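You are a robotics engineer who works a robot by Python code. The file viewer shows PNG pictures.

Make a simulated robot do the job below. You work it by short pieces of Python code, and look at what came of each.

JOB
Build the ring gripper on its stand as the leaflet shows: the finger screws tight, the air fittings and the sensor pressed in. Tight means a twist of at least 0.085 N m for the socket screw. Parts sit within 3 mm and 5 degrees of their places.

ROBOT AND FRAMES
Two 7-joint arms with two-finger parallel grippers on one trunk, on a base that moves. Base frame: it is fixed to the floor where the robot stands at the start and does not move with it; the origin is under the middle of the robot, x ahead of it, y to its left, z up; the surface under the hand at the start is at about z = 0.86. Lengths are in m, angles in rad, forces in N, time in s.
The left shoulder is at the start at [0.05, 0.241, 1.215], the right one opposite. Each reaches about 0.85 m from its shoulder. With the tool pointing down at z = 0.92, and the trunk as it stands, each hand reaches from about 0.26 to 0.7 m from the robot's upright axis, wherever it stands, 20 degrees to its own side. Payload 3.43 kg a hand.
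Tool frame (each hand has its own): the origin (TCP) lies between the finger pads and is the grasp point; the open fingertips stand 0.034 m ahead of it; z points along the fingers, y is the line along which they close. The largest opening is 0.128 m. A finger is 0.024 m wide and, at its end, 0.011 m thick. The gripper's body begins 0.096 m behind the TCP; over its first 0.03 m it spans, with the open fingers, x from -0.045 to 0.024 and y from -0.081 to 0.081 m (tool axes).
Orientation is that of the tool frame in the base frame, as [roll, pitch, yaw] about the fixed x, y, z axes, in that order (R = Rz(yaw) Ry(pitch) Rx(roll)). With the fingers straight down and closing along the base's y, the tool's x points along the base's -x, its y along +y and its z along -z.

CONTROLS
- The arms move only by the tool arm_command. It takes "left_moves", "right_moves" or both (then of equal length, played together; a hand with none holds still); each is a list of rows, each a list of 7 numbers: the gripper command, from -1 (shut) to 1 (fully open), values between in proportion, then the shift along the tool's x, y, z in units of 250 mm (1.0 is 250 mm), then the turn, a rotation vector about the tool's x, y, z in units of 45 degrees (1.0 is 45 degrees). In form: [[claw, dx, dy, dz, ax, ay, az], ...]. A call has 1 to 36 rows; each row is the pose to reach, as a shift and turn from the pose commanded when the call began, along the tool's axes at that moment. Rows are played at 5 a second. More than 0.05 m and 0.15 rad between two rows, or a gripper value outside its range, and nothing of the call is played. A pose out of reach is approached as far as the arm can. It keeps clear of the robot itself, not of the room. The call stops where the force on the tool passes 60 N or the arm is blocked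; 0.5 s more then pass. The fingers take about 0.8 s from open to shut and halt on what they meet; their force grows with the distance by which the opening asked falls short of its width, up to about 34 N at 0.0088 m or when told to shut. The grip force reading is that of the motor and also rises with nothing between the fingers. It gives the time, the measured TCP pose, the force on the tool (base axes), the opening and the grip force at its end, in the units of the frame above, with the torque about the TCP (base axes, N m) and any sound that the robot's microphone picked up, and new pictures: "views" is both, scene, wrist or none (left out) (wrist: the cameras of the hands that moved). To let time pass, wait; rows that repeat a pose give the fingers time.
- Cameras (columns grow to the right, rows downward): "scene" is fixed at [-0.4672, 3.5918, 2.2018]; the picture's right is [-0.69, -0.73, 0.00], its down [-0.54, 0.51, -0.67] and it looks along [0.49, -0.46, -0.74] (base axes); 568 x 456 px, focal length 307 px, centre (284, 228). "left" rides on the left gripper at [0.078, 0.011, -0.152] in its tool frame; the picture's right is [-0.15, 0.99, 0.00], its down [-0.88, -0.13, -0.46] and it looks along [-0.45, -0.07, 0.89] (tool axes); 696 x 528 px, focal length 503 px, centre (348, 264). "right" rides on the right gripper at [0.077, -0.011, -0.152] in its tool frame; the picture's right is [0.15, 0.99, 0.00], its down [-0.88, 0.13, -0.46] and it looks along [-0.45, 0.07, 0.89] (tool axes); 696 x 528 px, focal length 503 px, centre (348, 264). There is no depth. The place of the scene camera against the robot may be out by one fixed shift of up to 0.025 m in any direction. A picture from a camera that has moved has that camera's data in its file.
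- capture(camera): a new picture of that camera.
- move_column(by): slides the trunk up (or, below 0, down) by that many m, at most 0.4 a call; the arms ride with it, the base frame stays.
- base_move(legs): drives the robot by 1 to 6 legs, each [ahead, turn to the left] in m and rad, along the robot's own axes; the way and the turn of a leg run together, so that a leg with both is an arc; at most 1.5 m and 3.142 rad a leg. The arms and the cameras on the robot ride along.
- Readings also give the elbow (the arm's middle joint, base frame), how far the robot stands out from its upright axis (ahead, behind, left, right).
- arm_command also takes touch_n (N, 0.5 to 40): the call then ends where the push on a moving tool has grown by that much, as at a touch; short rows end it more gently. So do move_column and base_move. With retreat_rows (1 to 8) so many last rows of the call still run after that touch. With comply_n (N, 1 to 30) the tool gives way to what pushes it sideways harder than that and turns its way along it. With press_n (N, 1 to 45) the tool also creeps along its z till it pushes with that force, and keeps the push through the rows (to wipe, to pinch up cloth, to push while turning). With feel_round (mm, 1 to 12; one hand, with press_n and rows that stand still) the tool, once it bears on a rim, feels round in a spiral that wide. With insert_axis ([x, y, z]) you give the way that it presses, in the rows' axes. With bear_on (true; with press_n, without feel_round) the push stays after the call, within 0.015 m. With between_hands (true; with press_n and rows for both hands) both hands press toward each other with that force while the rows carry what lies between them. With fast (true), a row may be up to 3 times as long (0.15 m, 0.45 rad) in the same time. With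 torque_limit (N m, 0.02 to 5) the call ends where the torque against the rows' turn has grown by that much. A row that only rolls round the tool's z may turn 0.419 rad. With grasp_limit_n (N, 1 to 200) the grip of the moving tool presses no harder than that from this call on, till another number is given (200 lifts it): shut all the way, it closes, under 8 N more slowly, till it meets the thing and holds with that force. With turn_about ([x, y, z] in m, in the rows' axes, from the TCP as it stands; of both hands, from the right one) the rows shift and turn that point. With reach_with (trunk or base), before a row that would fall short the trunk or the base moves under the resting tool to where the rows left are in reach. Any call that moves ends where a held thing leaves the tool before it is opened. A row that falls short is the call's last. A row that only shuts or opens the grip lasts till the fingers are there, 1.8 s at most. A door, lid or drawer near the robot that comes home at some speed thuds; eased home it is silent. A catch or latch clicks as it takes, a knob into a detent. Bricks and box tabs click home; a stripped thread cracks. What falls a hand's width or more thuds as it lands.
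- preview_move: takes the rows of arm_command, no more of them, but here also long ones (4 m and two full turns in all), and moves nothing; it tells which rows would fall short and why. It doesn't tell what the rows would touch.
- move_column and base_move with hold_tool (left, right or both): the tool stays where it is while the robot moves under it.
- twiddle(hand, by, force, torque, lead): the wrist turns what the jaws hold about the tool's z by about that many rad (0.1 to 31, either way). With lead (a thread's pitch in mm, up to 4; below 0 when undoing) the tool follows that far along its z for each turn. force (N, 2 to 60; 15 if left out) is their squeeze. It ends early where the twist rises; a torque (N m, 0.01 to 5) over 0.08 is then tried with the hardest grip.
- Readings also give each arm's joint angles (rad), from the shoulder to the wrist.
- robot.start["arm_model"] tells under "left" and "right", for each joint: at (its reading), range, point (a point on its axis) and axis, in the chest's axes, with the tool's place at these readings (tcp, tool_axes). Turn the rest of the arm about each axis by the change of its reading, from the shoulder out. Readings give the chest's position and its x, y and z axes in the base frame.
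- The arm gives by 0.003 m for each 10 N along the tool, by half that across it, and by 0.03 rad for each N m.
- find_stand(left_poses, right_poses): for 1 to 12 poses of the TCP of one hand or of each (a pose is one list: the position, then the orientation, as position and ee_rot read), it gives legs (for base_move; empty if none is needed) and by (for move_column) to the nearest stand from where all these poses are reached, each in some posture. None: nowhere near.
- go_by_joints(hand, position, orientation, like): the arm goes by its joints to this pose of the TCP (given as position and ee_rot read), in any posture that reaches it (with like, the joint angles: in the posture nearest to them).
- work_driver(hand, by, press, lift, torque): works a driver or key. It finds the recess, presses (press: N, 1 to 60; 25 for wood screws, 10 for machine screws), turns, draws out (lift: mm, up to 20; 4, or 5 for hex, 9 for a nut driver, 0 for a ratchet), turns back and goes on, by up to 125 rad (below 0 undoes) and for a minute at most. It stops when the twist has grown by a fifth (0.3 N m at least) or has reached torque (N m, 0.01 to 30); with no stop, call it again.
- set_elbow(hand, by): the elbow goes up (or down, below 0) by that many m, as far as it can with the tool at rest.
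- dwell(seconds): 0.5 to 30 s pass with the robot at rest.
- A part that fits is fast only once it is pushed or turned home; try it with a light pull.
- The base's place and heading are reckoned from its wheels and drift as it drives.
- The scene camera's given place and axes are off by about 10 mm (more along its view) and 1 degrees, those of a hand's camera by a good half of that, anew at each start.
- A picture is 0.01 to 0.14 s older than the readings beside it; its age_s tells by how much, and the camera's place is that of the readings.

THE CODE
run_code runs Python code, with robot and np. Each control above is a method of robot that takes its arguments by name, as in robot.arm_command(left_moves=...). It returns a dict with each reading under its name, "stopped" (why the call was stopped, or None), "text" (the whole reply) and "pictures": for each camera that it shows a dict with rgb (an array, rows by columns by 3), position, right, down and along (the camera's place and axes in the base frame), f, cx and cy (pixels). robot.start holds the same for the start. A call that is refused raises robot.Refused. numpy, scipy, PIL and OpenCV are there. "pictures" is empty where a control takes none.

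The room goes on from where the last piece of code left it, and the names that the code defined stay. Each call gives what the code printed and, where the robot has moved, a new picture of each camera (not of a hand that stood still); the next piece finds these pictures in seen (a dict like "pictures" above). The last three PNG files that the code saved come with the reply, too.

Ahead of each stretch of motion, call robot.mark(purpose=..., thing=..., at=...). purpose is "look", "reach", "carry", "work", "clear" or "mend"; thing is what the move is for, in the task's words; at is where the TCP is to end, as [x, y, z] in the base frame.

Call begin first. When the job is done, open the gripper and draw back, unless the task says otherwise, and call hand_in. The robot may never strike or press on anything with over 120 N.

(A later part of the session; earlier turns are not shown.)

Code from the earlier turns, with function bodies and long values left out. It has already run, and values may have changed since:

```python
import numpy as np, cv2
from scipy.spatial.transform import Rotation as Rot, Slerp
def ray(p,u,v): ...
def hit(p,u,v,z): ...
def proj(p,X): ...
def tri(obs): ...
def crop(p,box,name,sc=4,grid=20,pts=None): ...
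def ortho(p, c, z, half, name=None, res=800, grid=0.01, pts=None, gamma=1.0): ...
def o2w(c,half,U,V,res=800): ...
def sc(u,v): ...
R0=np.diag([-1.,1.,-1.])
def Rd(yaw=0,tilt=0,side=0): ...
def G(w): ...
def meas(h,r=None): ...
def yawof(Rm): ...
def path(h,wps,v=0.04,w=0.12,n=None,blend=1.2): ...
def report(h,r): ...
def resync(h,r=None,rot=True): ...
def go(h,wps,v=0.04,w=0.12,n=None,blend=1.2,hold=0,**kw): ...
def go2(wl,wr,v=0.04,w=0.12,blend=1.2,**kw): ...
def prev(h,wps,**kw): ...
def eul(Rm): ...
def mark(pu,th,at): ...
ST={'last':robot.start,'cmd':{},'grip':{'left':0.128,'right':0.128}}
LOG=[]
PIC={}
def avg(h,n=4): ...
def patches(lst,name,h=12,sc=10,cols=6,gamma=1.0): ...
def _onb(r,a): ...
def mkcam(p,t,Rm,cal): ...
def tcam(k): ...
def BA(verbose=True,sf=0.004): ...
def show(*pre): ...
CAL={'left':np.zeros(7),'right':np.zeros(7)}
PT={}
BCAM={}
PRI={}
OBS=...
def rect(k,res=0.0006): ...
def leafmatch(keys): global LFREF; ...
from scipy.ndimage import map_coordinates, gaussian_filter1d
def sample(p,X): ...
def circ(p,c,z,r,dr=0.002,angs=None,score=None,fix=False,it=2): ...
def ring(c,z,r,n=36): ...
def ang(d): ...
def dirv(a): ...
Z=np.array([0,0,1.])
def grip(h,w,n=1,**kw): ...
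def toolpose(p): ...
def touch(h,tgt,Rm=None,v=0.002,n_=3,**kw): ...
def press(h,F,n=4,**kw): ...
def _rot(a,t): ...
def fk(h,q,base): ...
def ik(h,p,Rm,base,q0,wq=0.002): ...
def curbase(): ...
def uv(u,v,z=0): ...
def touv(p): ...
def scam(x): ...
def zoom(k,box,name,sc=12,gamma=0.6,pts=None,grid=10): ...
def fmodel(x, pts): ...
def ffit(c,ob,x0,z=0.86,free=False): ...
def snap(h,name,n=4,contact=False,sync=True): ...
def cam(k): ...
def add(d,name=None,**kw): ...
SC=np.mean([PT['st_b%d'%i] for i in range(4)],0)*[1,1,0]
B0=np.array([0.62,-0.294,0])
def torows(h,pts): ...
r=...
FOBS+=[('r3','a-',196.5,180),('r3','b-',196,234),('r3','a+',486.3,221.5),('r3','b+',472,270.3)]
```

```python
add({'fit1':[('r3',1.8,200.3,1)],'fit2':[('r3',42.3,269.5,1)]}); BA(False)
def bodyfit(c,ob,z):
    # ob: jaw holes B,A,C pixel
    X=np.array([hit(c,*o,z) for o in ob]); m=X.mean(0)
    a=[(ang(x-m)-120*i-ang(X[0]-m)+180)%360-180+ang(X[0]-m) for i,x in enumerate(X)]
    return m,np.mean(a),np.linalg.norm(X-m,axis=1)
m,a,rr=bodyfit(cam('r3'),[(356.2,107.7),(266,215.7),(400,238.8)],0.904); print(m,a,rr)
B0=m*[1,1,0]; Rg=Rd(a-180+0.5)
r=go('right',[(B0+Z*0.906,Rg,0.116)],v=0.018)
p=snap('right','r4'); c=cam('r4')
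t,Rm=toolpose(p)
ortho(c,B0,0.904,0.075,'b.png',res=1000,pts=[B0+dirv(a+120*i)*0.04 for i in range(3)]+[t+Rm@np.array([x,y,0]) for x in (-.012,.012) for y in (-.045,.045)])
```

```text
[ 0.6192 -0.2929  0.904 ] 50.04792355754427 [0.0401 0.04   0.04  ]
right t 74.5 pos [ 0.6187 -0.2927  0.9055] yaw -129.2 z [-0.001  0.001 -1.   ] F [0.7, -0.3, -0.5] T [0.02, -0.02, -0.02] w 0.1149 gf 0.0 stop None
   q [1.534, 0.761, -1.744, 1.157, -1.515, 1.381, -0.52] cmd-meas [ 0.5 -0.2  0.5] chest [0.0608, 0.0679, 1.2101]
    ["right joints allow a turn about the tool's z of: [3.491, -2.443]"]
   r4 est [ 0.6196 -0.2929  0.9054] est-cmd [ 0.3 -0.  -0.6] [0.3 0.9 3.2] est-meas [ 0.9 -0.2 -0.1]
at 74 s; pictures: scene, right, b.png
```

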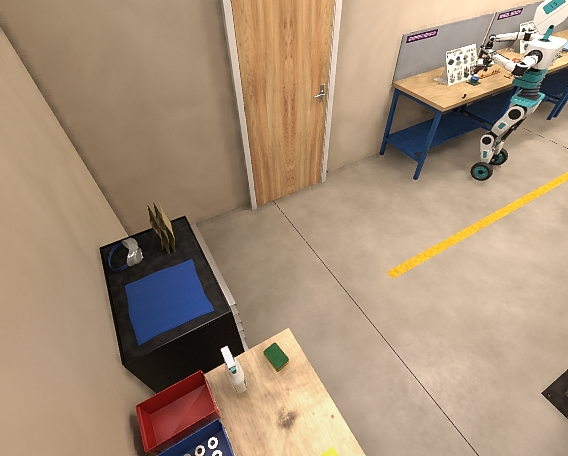

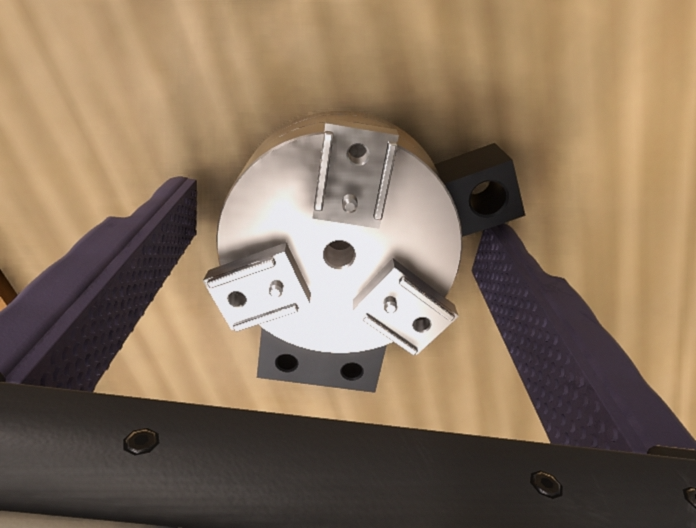

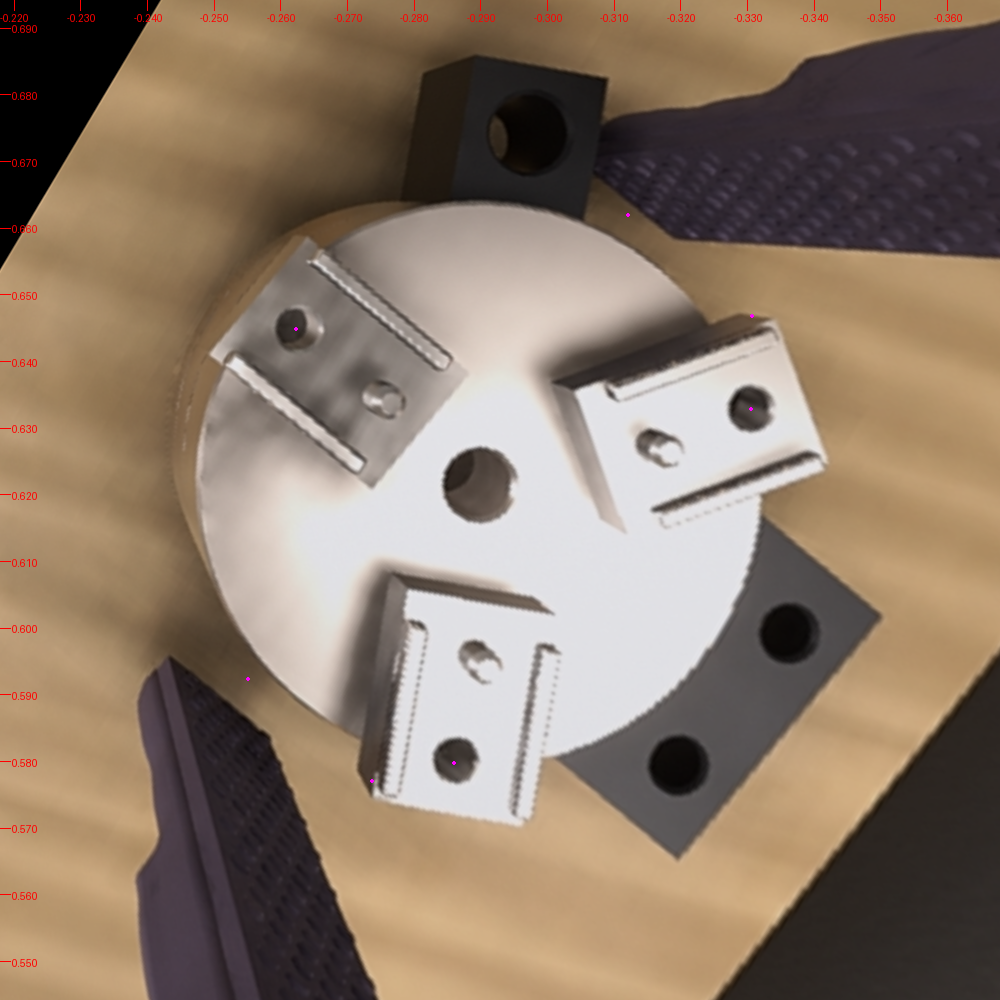

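```python
r=grip('right',0.0,2)
p=snap('right','r5')
mark('carry','gripper body',SC+Z*0.956)
r=go('right',[(B0+Z*0.93,None)],v=0.007)
p=snap('right','r6')
c=mkcam(p,np.zeros(3),R0,CAL['right']); zj=0.904-PIC['r5']['cmd'][0][2]; print(zj)
ortho(c,(0,0),zj,0.075,'b.png',res=1000,pts=[dirv(180+120*i)*0.04 for i in range(3)])
```

```text
right t 75.6 pos [ 0.6201 -0.2918  0.906 ] yaw -129.5 z [-0.002 -0.001 -1.   ] F [-1.0, -0.9, 2.3] T [0.25, 0.24, 0.08] w 0.0897 gf 34.3 stop None
   q [1.534, 0.761, -1.742, 1.157, -1.515, 1.382, -0.513] cmd-meas [-0.5 -1.1 -0.6] chest [0.0608, 0.0679, 1.2101]
    ["right joints allow a turn about the tool's z of: [3.491, -2.443]"]
   r5 est [ 0.6202 -0.2923  0.9058] est-cmd [0.6 0.6 0.4] [-0.7  0.9 -2. ] est-meas [ 0.1 -0.5 -0.2]
right t 77.3 pos [ 0.6185 -0.2941  0.929 ] yaw -129.4 z [-0.003  0.004 -1.   ] F [0.5, 0.0, -7.9] T [0.03, -0.05, -0.01] w 0.0897 gf 34.0 stop None
   q [1.574, 0.78, -1.728, 1.185, -1.506, 1.428, -0.506] cmd-meas [0.7 1.2 1. ] chest [0.0615, 0.0675, 1.2093]
    ["right joints allow a turn about the tool's z of: [3.491, -2.443]"]
   r6 est [ 0.6188 -0.293   0.9293] est-cmd [-0.4 -0.2 -0.7] [ 2.2  0.5 -0.6] est-meas [0.3 1.1 0.3]
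-0.0013722215930909165
at 77 s; pictures: scene, right, b.png
```

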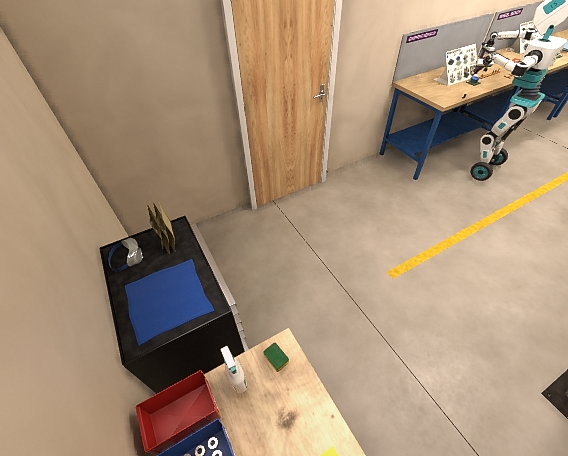

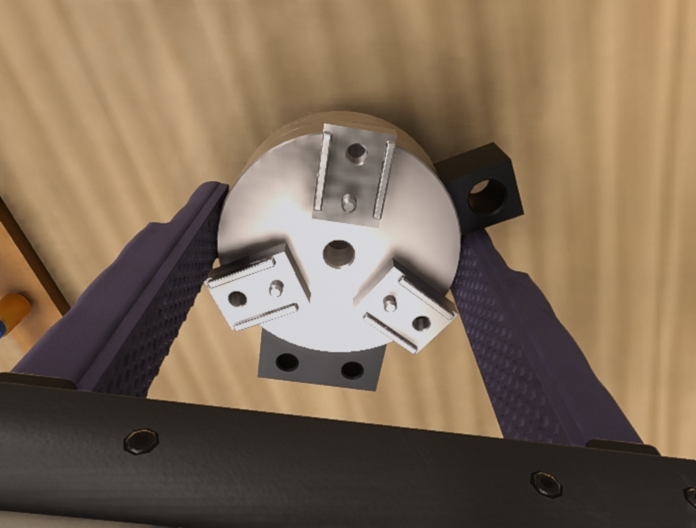

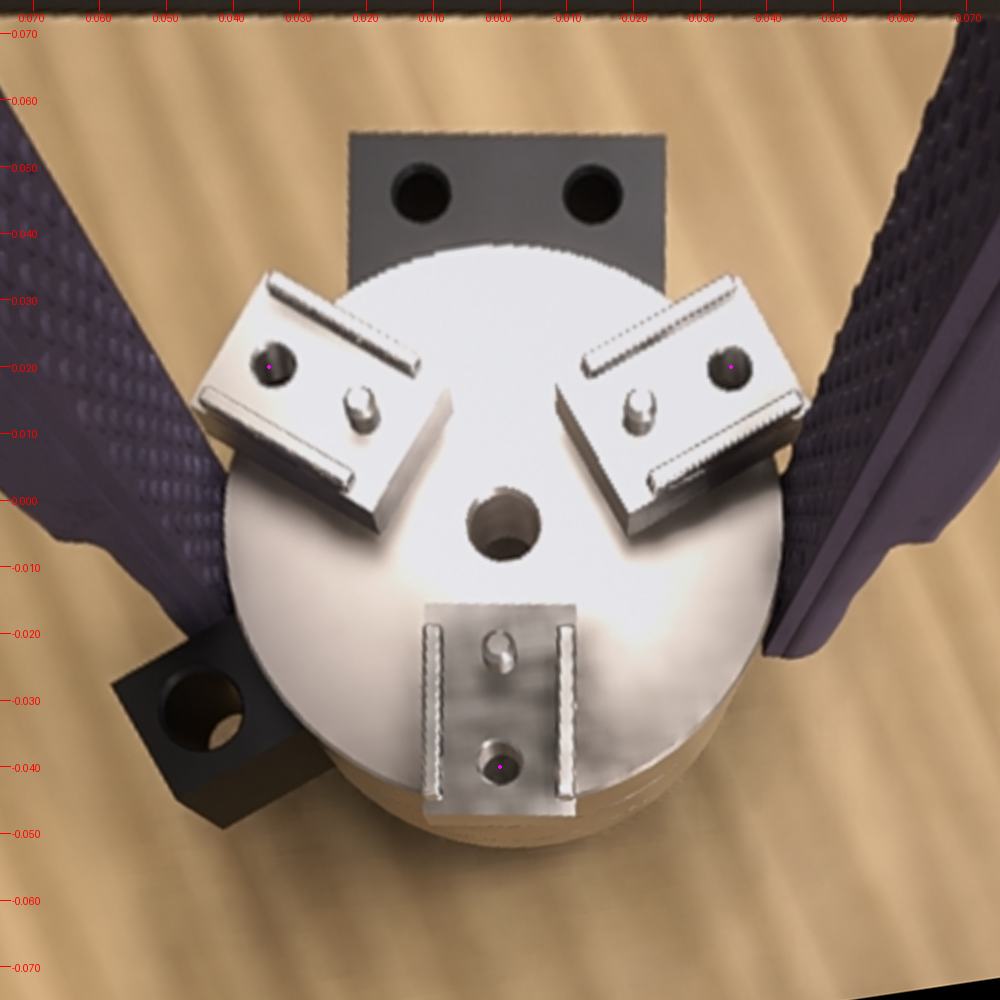

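```python
U=dirv(-14.95);V=dirv(75.05)
r=go('right',[(B0+[-0.02,0.02,0.99],Rd(-135)),(SC-V*0.105-U*0.02+Z*1.0,Rd(-190))],v=0.028,w=0.09)
p=snap('right','r7')
```

```text
right t 81.1 pos [0.467  0.0292 0.9996] yaw 170.0 z [ 0.005 -0.001 -1.   ] F [-0.2, -0.1, -7.7] T [0.01, -0.07, -0.01] w 0.0897 gf 34.0 stop None
   q [1.752, 0.326, -1.691, 1.78, -1.419, 1.475, 1.588] cmd-meas [0.7 0.3 0.4] chest [0.0613, 0.0679, 1.209]
    ["right joints allow a turn about the tool's z of: [1.396, -4.538]"]
   r7 est [0.4674 0.0297 0.9994] est-cmd [-0.3  0.2 -0.6] [-0.8 -2.8  0.1] est-meas [ 0.4  0.5 -0.2]
at 81 s; pictures: scene, right
```

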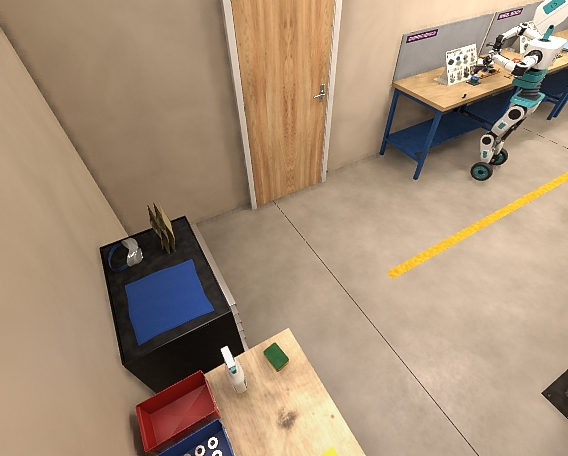

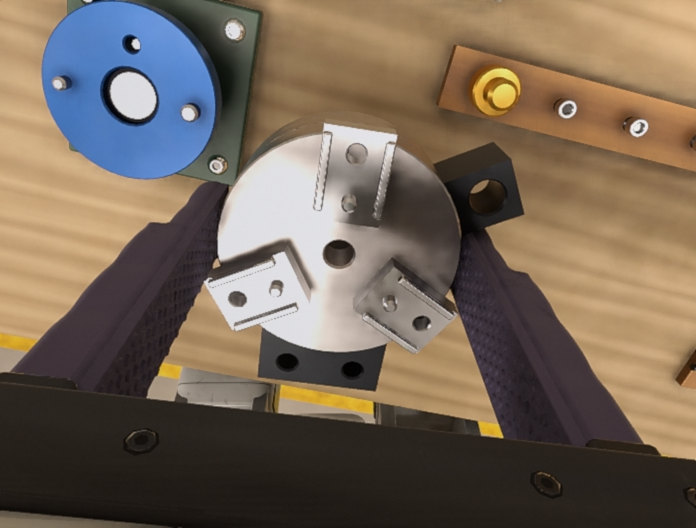

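```python
add({'st_b3':[('r7',234.7,30.3)],'st_b0':[('r7',217.5,164.7)],'fh':[('r7',131.8,43.8)],'sc1':[('r7',568,109)],'sc2':[('r7',639,127.7)],
'pL':[('r7',57.5,82.7),('l13',343,289.7),('l14',383,269.5)],'pR':[('r7',188.8,112.8),('l13',265,307),('l14',376,336.5)],
'b_c':[('r4',339.3,255)],'b_A':[('r4',237,299)],'b_B':[('r4',358,154)],'b_C':[('r4',422,324.3)]},'a.png')
BA(); show('p','fh','sc','st')
c=cam('r7'); o=circ(c,SC,0.91,0.0397,0.002,score=(1,0,-1),angs=range(20,200,4)); print(o, circ(c,SC,0.91,0.013,0.001,score=(0,0,1)))
print(ang(hit(c,57.5,82.7,.918)-hit(c,188.8,112.8,.918))-90,(hit(c,57.5,82.7,.918)+hit(c,188.8,112.8,.918))/2,ang(PT['pL']-PT['pR'])-90)
ortho(c,SC,0.918,0.045,'b.png')
c=mkcam(PIC['r7'],np.zeros(3),R0,CAL['right']); print(bodyfit(c,[(357,153.7),(237.3,299),(422,323.5)],zj))
```

```text
cost 48.727178357214896
left [ 1.7797 -0.5975 -2.6432  1.4043  0.2314  3.9733 -1.5514] [0.5042 0.2931 0.7707 1.1284 1.4116 1.0078 2.0783]
right [ 3.4195  1.9673 -2.9937 -1.6828 -4.0141 -1.6589  0.0655] [0.667  0.4096 0.8466 1.5736 1.9249 1.2649 2.4614]
finger [ 0.0116 -0.0115  0.034   0.0007  0.     -0.      0.    ] rms 0.3016156506760339
(0, 'left') [-4.2  5.6 -0.6  0.3 -0.5 -8.7]
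(0, 'right') [-4.3  5.7 -0.5  0.2 -0.6 -8.7]
(1, 'left') [  7.  -10.6  -0.5  -0.6   0.5 -28.5]
(2, 'left') [ 0. -0. -0. -0.  0.  0.]
(2, 'right') [ 0.1 -0.1 -0.2  0.1  0.   0. ]
l0 29 rms 0.43 [-0.   0.3 -0.1  0.7  0.3  0.5] []
l1 38 rms 0.11 [ 0.1 -0.2 -0.  -0.2 -0.2 -1.3] []
l10 14 rms 0.34 [-0.1  0.2 -0.4  0.9  0.3  0.9] []
l13 16 rms 0.34 [ 0.  -0.2  0.1  0.2 -0.3 -0.4] []
l14 17 rms 0.40 [-0.6 -0.6  0.1 -0.7  0.9 -1.3] []
l19 19 rms 0.30 [ 0.6  0.6 -0.1  0.4 -0.6  1.3] []
l2 17 rms 0.16 [-0.1 -0.2 -0.  -0.5  0.5  0.6] []
l20 21 rms 0.29 [-0.2  0.2 -0.1 -0.9  0.7 -0.4] []
l3 5 rms 0.11 [ 0.2 -0.5  0.  -0.5 -0.2 -0.1] []
l4 5 rms 0.19 [-0.1  0.1  0.  -0.   0.  -0.1] []
l6 1 rms 0.30 [ 0.2  0.4  0.   0.3 -0.2  0.3] []
r0 24 rms 0.34 [-0.1  0.1  0.2 -0.7 -0.9  0.3] []
r2 31 rms 0.28 [ 0.1  0.1 -0.1  0.4  0.4 -0. ] []
r3 7 rms 0.54 [ 0.  -0.3 -0.3 -0.1 -0.3 -0.3] []
r4 4 rms 0.26 [ 0.1  0.2  0.1 -0.   0.  -0.1] []
r7 7 rms 0.32 [ 0.  -0.2 -0.1 -0.1 -0.3  0.3] []
st_b1 [0.4878 0.1705 0.8715]
st_b2 [0.5579 0.1517 0.8718]
st_pin [0.5353 0.1206 0.9034]
sc3 [ 0.4739 -0.1743  0.8765]
st_c [0.481  0.1855 0.8652]
st_b0 [0.469  0.1007 0.8719]
st_b3 [0.5387 0.082  0.872 ]
sc2 [ 0.4848 -0.1334  0.8767]
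fh [0.5356 0.1205 0.9106]
sc1 [ 0.4958 -0.0928  0.8764]
pL [0.5208 0.1544 0.9178]
pR [0.5061 0.0982 0.9172]
(array([0.5128, 0.1269]), 0.03982, 2e-05) (array([0.513 , 0.1267]), 0.01298, 0.00014)
-14.503874983356823 [0.5135 0.1266 0.918 ] -14.605291430665602
(array([ 0.    , -0.0001, -0.0014]), np.float64(179.5921350713712), array([0.0396, 0.0396, 0.0397]))
at 81 s; pictures: a.png, b.png
```

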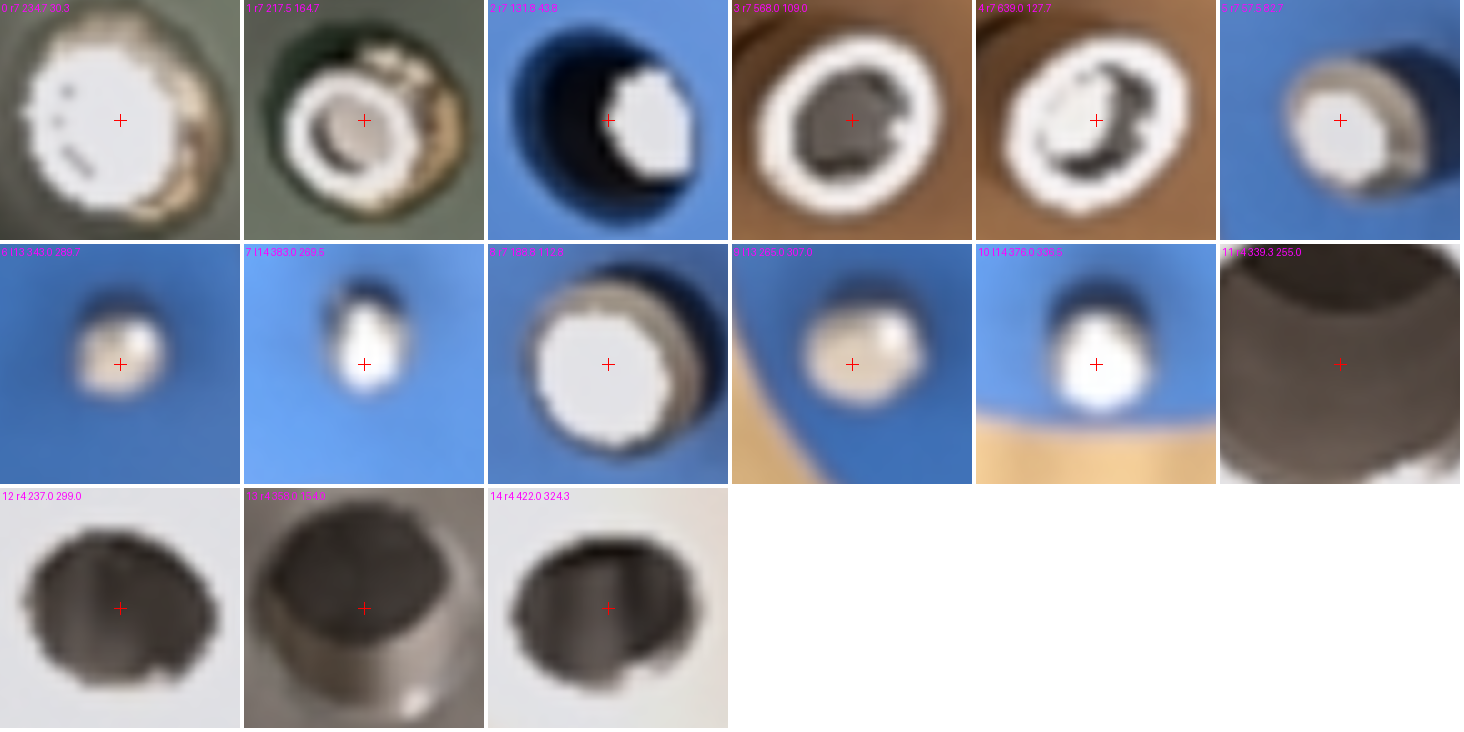

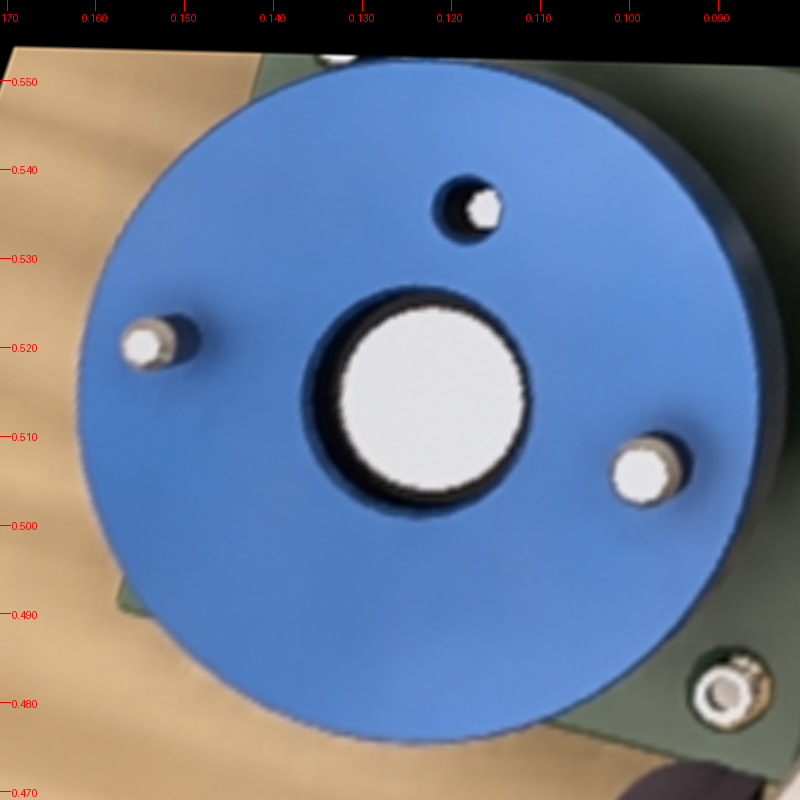

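```python
SC=np.array([0.5132,0.1266,0]); SA=-14.55; Rp=Rd(SA-179.6)
r=go('right',[(SC+Z*0.988,Rp),(SC+Z*0.97,None,None,0.01)],v=0.025)
p=snap('right','r8')
r=touch('right',SC+Z*0.950,Rp,n_=5)
p=snap('right','r9',contact=True,sync=False); snap('left','l21')
zoom('l21',(130,60,340,280),'a.png',sc=5,gamma=0.9)
```

```text
right t 83.2 pos [0.5139 0.1256 0.9711] yaw 165.6 z [ 0.002  0.002 -1.   ] F [-0.4, 0.2, -8.2] T [-0.05, -0.04, -0.02] w 0.0897 gf 34.4 stop None
   q [1.672, -0.017, -1.71, 1.325, -1.438, 1.456, 1.553] cmd-meas [-0.7  1.  -1.1] chest [0.0613, 0.0679, 1.209]
    ["right joints allow a turn about the tool's z of: [1.396, -4.538]"]
   r8 est [0.5135 0.1259 0.9704] est-cmd [ 0.3 -0.7  0.4] [ 1.8 -1.3 -2.6] est-meas [-0.4  0.3 -0.7]
right t 85.7 pos [0.5124 0.1255 0.9585] yaw 165.6 z [-0.001  0.001 -1.   ] F [-0.7, 0.1, -7.7] T [-0.01, -0.04, -0.02] w 0.0897 gf 33.7 stop stopped in row 10 (right hand): the force on the tool changed by as much as was asked; the commanded pose now lies on the row's line, as far along as the tool got
   q [1.653, -0.021, -1.726, 1.319, -1.452, 1.438, 1.552] cmd-meas [ 0.8  1.1 -8.5] chest [0.0613, 0.0679, 1.2089]
    ["right joints allow a turn about the tool's z of: [1.396, -4.538]", "stopped in row 10 (right hand): the force on the tool changed by as much as was asked; the commanded pose now lies on the row's line, as far along as the tool got"]
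   RESYNC
   r9 est [0.5129 0.1258 0.9587] est-cmd [-0.4 -0.5  0.2] [ 0.4  0.9 -3.1] est-meas [0.5 0.3 0.2]
   l21 est [0.4672 0.3361 1.0592] est-cmd [ 0.   0.  -0.2] [-1.2  0.5 -1.6] est-meas [-0.1 -0.3  0. ]
at 86 s; pictures: scene, right, a.png
```

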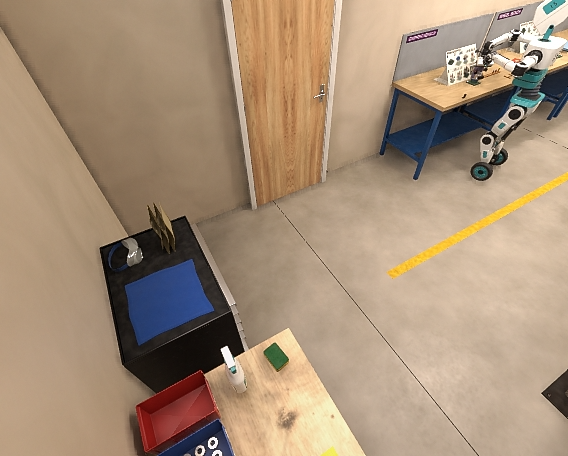

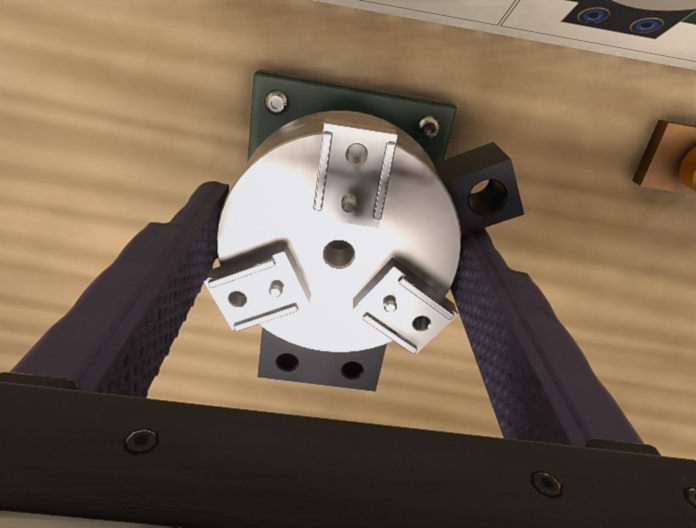

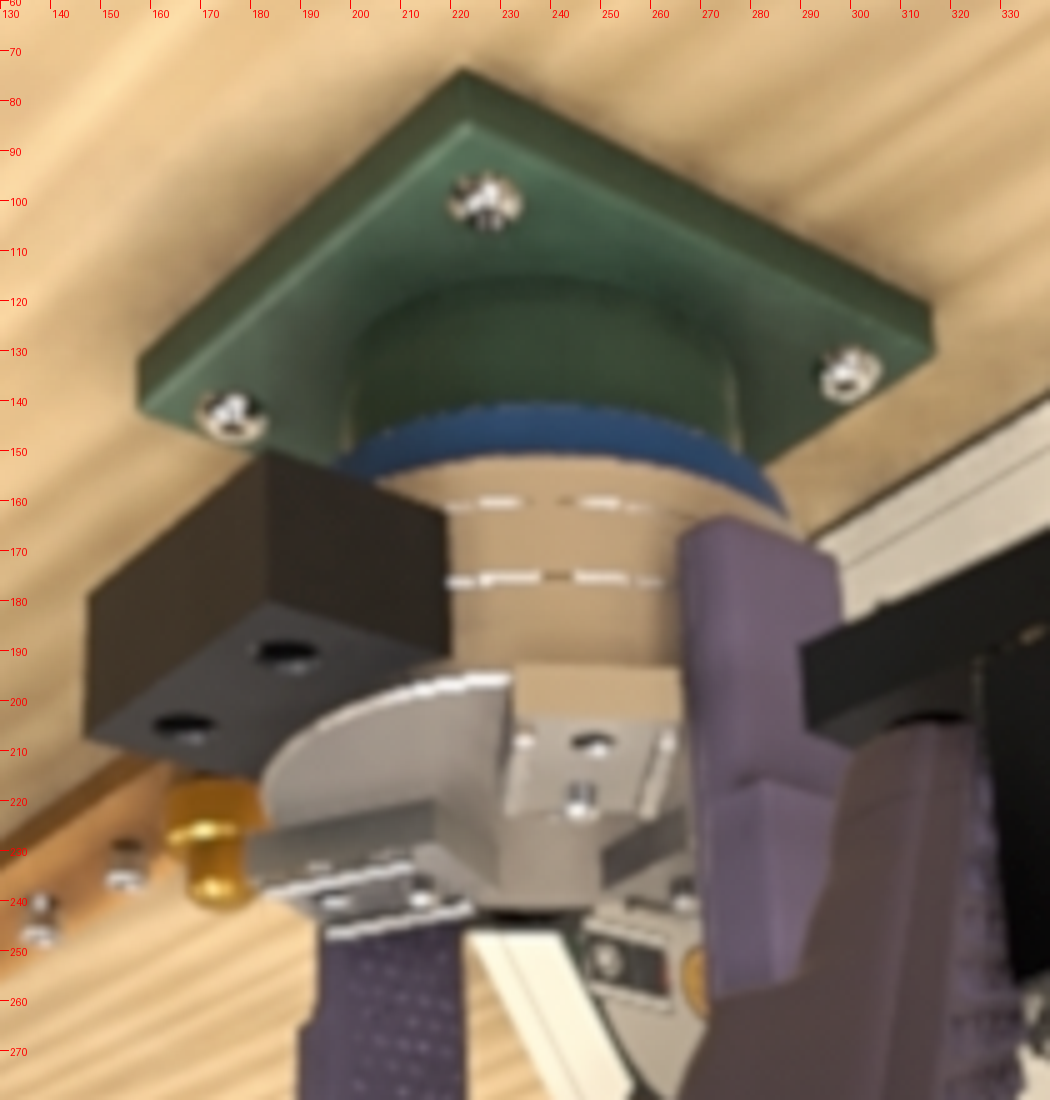

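```python
mark('work','gripper body',SC+Z*0.9555)
r=press('right',18,6)
p=snap('right','r10',contact=True,sync=False); snap('left','l22')
c=cam('l22')
zoom('l22',(130,60,340,280),'a.png',sc=5,gamma=0.9,pts=proj(c,np.r_[ring(SC,0.91,0.0448),[SC+Z*0.954+dirv(SA+120*i)*0.04 for i in range(3)]]))
```

```text
right t 87.0 pos [0.5126 0.1256 0.9584] yaw 165.6 z [-0.001  0.001 -1.   ] F [0.7, -0.5, 9.9] T [-0.14, 0.14, 0.04] w 0.0897 gf 33.5 stop None
   q [1.649, -0.023, -1.724, 1.312, -1.454, 1.44, 1.546] cmd-meas [0.7 0.7 0.1] chest [0.0603, 0.0684, 1.2088]
    ["right joints allow a turn about the tool's z of: [1.396, -4.538]"]
   r10 est [0.5131 0.1259 0.9586] est-cmd [-0.2 -0.4  0.2] [ 0.6  1.  -3. ] est-meas [0.5 0.3 0.2]
   l22 est [0.4664 0.3368 1.0597] est-cmd [-0.8  0.7  0.5] [-0.6 -0.8  0.9] est-meas [ 0.2 -0.8  0.1]
at 87 s; pictures: scene, a.png
```

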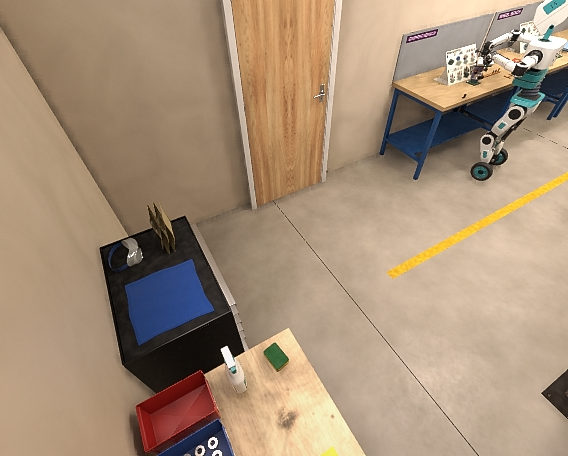

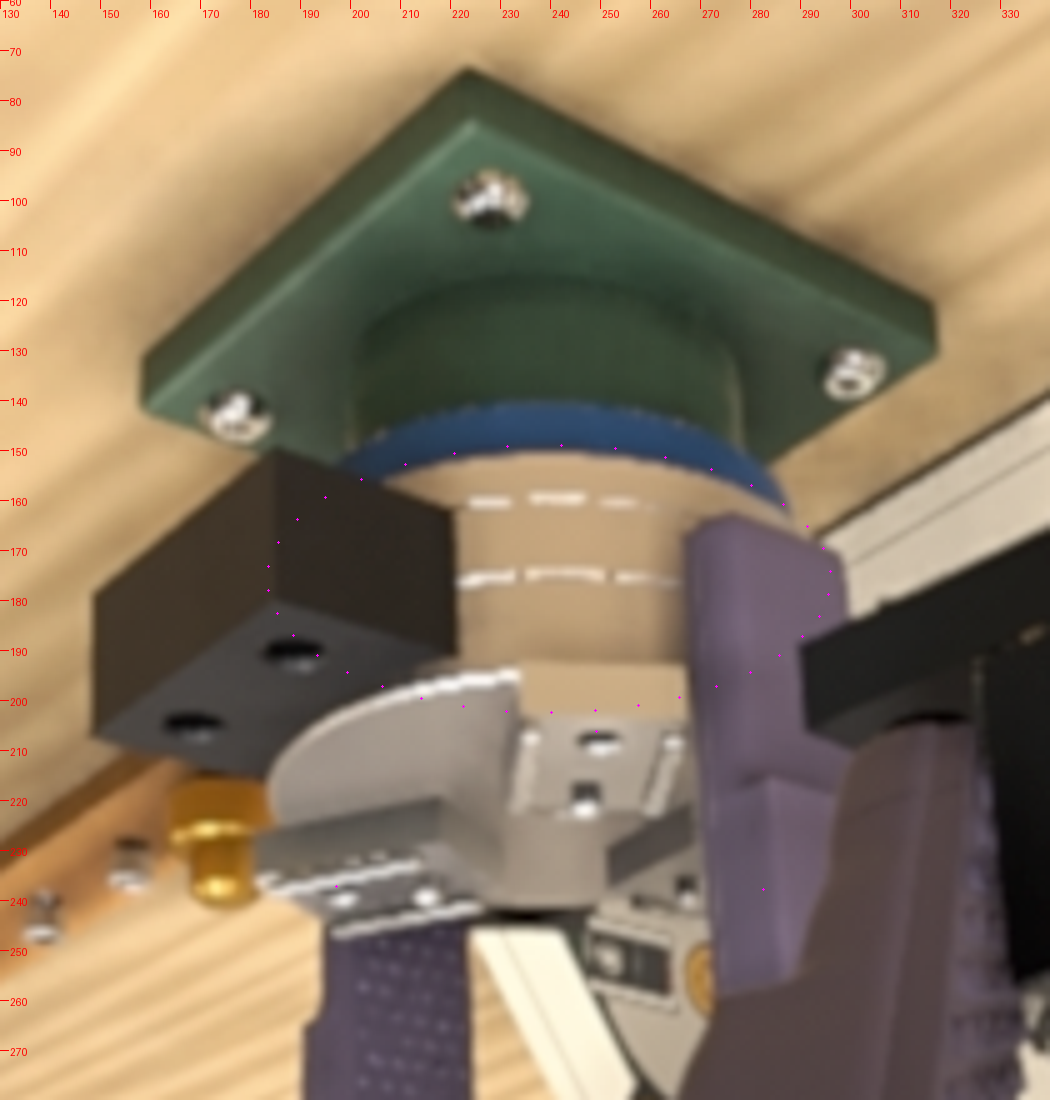

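```python
import scipy.signal
def zprof(k,c0,r,z0,z1):
    c=cam(k); d=(c['position']-c0)*[1,1,0]; d/=np.linalg.norm(d); zs=np.arange(z0,z1,0.0001)
    I=np.mean([sample(c,c0+_rot(Z,a)@d*r+zs[:,None]*Z) for a in np.linspace(-.12,.12,9)],0); g=np.linalg.norm(gaussian_filter1d(I,4,axis=0,order=1),axis=1)
    pk=scipy.signal.find_peaks(g,prominence=0.4)[0]; print(k,r,[(round(zs[i],4),round(g[i],1)) for i in pk])
zprof('l20',SC,0.0398,0.895,0.918); zprof('l22',SC,0.0398,0.895,0.915); zprof('l22',SC,0.0448,0.9,0.96); zprof('l21',SC,0.0398,0.895,0.915); zprof('l21',SC,0.0448,0.9,0.96); zprof('l20',B0,0.0448,0.85,0.91); zprof('r0',B0,0.0448,0.85,0.91)
for k,ob in [('r4',[(358,154),(237,299),(422,324.3)]),('r10',[(357,153.7),(237.3,299),(422,323.5)])]:
    c=mkcam(PIC[k],np.zeros(3),R0,CAL['right']); print(k,bodyfit(c,ob,zj),circ(c,(0,0),zj-0.0085,0.0445,0.002,angs=list(range(-20,21,4))+list(range(100,160,4))+list(range(200,260,4)),score=(-1,-1,-1)))
```

```text
l20 0.0398 [(np.float64(0.8992), np.float64(3.1)), (np.float64(0.91), np.float64(5.5)), (np.float64(0.9121), np.float64(2.3))]
l22 0.0398 [(np.float64(0.8993), np.float64(2.3)), (np.float64(0.9082), np.float64(9.4)), (np.float64(0.9144), np.float64(2.8))]
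l22 0.0448 [(np.float64(0.9025), np.float64(2.4)), (np.float64(0.9113), np.float64(9.4)), (np.float64(0.9179), np.float64(3.9)), (np.float64(0.9198), np.float64(3.8)), (np.float64(0.9301), np.float64(4.0)), (np.float64(0.9319), np.float64(4.1)), (np.float64(0.9418), np.float64(0.7)), (np.float64(0.9456), np.float64(3.1)), (np.float64(0.9565), np.float64(1.9)), (np.float64(0.9582), np.float64(3.3))]
l21 0.0398 [(np.float64(0.8996), np.float64(2.6)), (np.float64(0.9086), np.float64(8.5))]
l21 0.0448 [(np.float64(0.9028), np.float64(2.6)), (np.float64(0.9116), np.float64(8.6)), (np.float64(0.9184), np.float64(0.7)), (np.float64(0.9204), np.float64(0.7)), (np.float64(0.9305), np.float64(2.3)), (np.float64(0.9325), np.float64(2.5)), (np.float64(0.9422), np.float64(0.7)), (np.float64(0.9456), np.float64(3.3)), (np.float64(0.9564), np.float64(2.1)), (np.float64(0.9584), np.float64(3.1))]
l20 0.0448 [(np.float64(0.8579), np.float64(3.0)), (np.float64(0.864), np.float64(3.5)), (np.float64(0.8674), np.float64(2.8)), (np.float64(0.8758), np.float64(3.5)), (np.float64(0.8799), np.float64(3.0)), (np.float64(0.8923), np.float64(3.5)), (np.float64(0.8949), np.float64(3.3)), (np.float64(0.9026), np.float64(0.7)), (np.float64(0.9057), np.float64(2.2)), (np.float64(0.9092), np.float64(3.4))]
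r0 0.0448 [(np.float64(0.8598), np.float64(1.4)), (np.float64(0.8655), np.float64(2.0)), (np.float64(0.868), np.float64(1.4)), (np.float64(0.8773), np.float64(0.5)), (np.float64(0.8938), np.float64(2.3)), (np.float64(0.8965), np.float64(2.6)), (np.float64(0.9027), np.float64(1.5)), (np.float64(0.9048), np.float64(0.9))]
r4 (array([ 0.0002, -0.    , -0.0014]), np.float64(179.28957892017718), array([0.0397, 0.0397, 0.0398])) (array([0.0006, 0.0001]), 0.04444, 0.00012)
r10 (array([ 0.    , -0.0001, -0.0014]), np.float64(179.5921350713712), array([0.0396, 0.0396, 0.0397])) (array([0.0004, 0.0001]), 0.04421, 7e-05)
at 87 s; pictures: none, as the robot has not moved
```

```python
PRI['fh']=(np.array([0.53,0.12,0.9116]),np.array([1,1,0.0005])); PRI['fl_h']=(np.array([0.6,0.48,0.8716]),np.array([1,1,0.0005]))
tw=SC-V*0.125+Z*1.06
mark('clear','gripper body',tw)
r=grip('right',0.108)
t=ST['cmd']['right'][0]
r=go('right',[(t+Z*0.06,None,None,0.02),(tw,Rd(-155),0.06)],v=0.035)
p=snap('right','r11',contact=True)
```

```text
right t 88.6 pos [0.5139 0.1266 0.9593] yaw 165.6 z [-0.001  0.001 -1.   ] F [-0.6, 0.0, -1.1] T [0.01, 0.01, -0.04] w 0.1076 gf 0.1 stop None
   q [1.651, -0.023, -1.724, 1.314, -1.452, 1.44, 1.548] cmd-meas [-0.6 -0.3 -0.9] chest [0.0611, 0.0688, 1.2086]
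    ["right joints allow a turn about the tool's z of: [1.396, -4.538]"]
right t 91.3 pos [0.48   0.0051 1.0519] yaw -155.0 z [ 0.005 -0.002 -1.   ] F [0.6, 0.7, -0.1] T [-0.01, 0.02, -0.01] w 0.0621 gf 0.1 stop None
   q [1.785, 0.389, -1.578, 1.745, -1.367, 1.609, 0.897] cmd-meas [1.  0.7 8.1] chest [0.0611, 0.0687, 1.2086]
    ["right joints allow a turn about the tool's z of: [2.094, -3.84]"]
   RESYNC
   r11 est [0.4798 0.0051 1.0516] est-cmd [-0.2 -0.  -0.3] [ 1.3  1.  -0.1] est-meas [-0.2 -0.  -0.3]
at 91 s; pictures: scene, right
```

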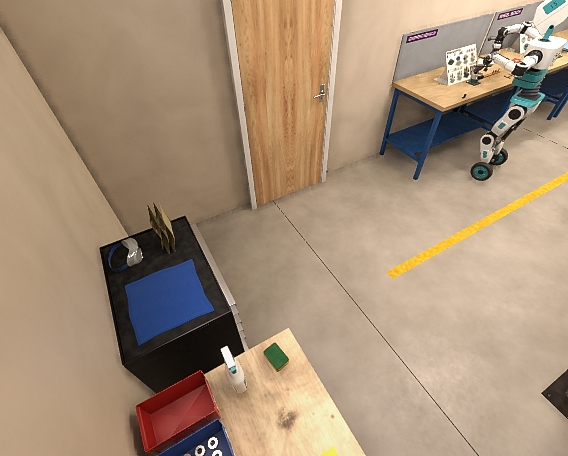

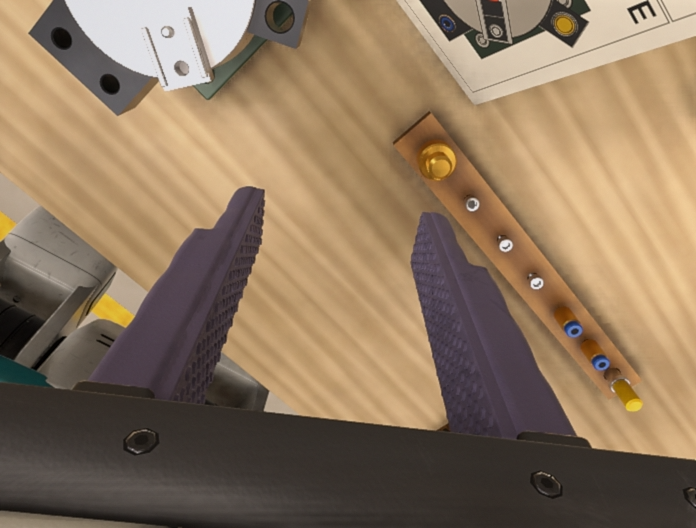

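```python
def press(h,F,n=4,**kw):
    r=robot.arm_command(**{h+'_moves':[[G(ST['grip'][h]),0,0,0,0,0,0]]*n},press_n=F,**kw); ST['last']=r; LOG.append(r); report(h,r)
    p0,Rm=ST['cmd'][h]; m=meas(h)[0]
    ax=Rm@np.array(kw.get('insert_axis',[0,0,1.]))
    ST['cmd'][h]=((m if 'feel_round' in kw else p0+ax*((m-p0)@ax))+ax*(0.001+0.0004*F),Rm); return r
add({'sc1':[('r11',472.3,204.7)],'sc2':[('r11',505.7,245.7)],'sc3':[('r11',536.7,284.3)],'fit1':[('r11',574.3,331.3)],'fit2':[('r11',602,365.7)],'lfBR':[('r11',474.3,104.5)],
'jR':[('r11',181.5,68.5),('r10',422,323.5),('l22',198,238.8)],'jL':[('r10',237.3,299),('l22',250,208.5)],'a1':[('r11',61.3,38.5),('r10',287,362.7),('l22',188.7,190.7)],'a2':[('r11',109.3,84.3),('r10',352.5,370.3),('l22',168.5,205.5)],'sh':[('r11',279.5,17),('r10',486.5,196.5)],
'sen':[('r11',634.5,405.5),('r2',64.5,130)],'pin':[('r11',437.5,169.5),('r2',356.3,234),('r7',505,95.5)]},'a.png')
BA(); show('j','a','s','fit','pin')
zoom('l19',(280,155,390,275),'b.png',sc=9)
print(np.abs(PIC['l19']['rgb'][205:255,335:375].astype(int)-PIC['l22']['rgb'][205:255,335:375]).mean())
ob={'h-0':(343.7,163.5),'t-0':(290.3,189.3),'t-f':(291.3,206),'h+0':(367.7,177),'p-t':(333,257),'p+t':(357,265)}
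patches([(k,*v) for k in ('l18','l19','l22') for v in ob.values()],'c.png',gamma=0.6)
```

```text
cost 59.470358924404344
left [ 2.0425 -0.4793 -3.3058  1.7973 -0.5079  4.123  -0.9366] [0.4877 0.2881 0.7482 1.0976 1.3895 0.9977 2.0557]
right [ 3.2975  2.0191 -3.6371 -1.3124 -3.0744 -1.8376 -0.3974] [0.6043 0.375  0.8048 1.4007 1.7575 1.1907 2.3914]
finger [ 0.0115 -0.0116  0.0338  0.0009 -0.      0.     -0.    ] rms 0.29850289108546274
(0, 'left') [-4.6  5.8 -0.3  0.4 -0.4 -8. ]
(0, 'right') [-4.6  5.9 -0.2  0.2 -0.4 -8. ]
(1, 'left') [  6.5 -10.5  -0.1  -0.5   0.3 -27.9]
(2, 'left') [ 0. -0. -0.  0.  0.  0.]
(2, 'right') [ 0.2  0.  -0.2  0.1  0.   0. ]
l0 29 rms 0.44 [-0.1  0.4 -0.1  0.7  0.5  0.5] []
l1 38 rms 0.12 [ 0.2 -0.3  0.  -0.4 -0.4 -1.1] []
l10 14 rms 0.37 [-0.2  0.1 -0.4  1.   0.3  0.8] []
l13 16 rms 0.33 [-0.  -0.2  0.1  0.2 -0.2 -0.5] []
l14 17 rms 0.41 [-0.5 -0.4  0.1 -0.5  0.8 -1.3] []
l19 19 rms 0.28 [ 0.5  0.4 -0.1  0.2 -0.6  1.3] []
l2 17 rms 0.16 [-0.  -0.2 -0.1 -0.4  0.5  0.7] []
l20 21 rms 0.25 [-0.2  0.1  0.2 -1.3  0.6 -0.3] []
l22 4 rms 0.33 [-0.1 -0.1  0.1 -0.4 -0.  -0.4] []
l3 5 rms 0.13 [ 0.2 -0.5  0.  -0.5 -0.2 -0.1] []
l4 5 rms 0.18 [-0.1  0.2  0.1  0.   0.  -0.2] []
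l6 1 rms 0.28 [ 0.1  0.3  0.   0.3 -0.1  0.3] []
r0 24 rms 0.34 [ 0.   0.2  0.2 -0.5 -1.3  0. ] []
r10 5 rms 0.19 [ 0.4 -0.  -0.3 -0.  -0.1  0. ] []
r11 12 rms 0.81 [ 0.5  0.1 -0.2  1.  -0.7  0.2] [('pin', 2.6)]
r2 33 rms 0.27 [0.1 0.2 0.  0.7 0.2 0.3] []
r3 7 rms 0.52 [-0.1 -0.3 -0.2 -0.1 -0.1 -0.1] []
r4 4 rms 0.26 [ 0.   0.2  0.1 -0.1  0.  -0.1] []
r7 8 rms 0.45 [-0.7 -0.1  0.2 -0.3  0.1  0.1] []
st_b1 [0.4874 0.1707 0.8724]
st_b2 [0.5575 0.1518 0.8728]
st_pin [0.5349 0.1208 0.9044]
fit1 [ 0.463  -0.2144  0.8947]
sc3 [ 0.4735 -0.174   0.878 ]
st_c [0.4806 0.1856 0.8662]
st_b0 [0.4686 0.1009 0.873 ]
st_b3 [0.5383 0.0822 0.873 ]
sc2 [ 0.4845 -0.1332  0.8778]
fit2 [ 0.452  -0.2548  0.8959]
sc1 [ 0.4955 -0.0926  0.8776]
jR [0.485  0.0976 0.956 ]
jL [0.5026 0.1646 0.9561]
a1 [0.4623 0.1538 0.9437]
a2 [0.4554 0.1267 0.9438]
sh [0.5282 0.0714 0.943 ]
sen [ 0.4411 -0.297   0.9048]
pin [ 0.506  -0.0518  0.898 ]
4.753333333333333
at 91 s; pictures: a.png, b.png, c.png
```

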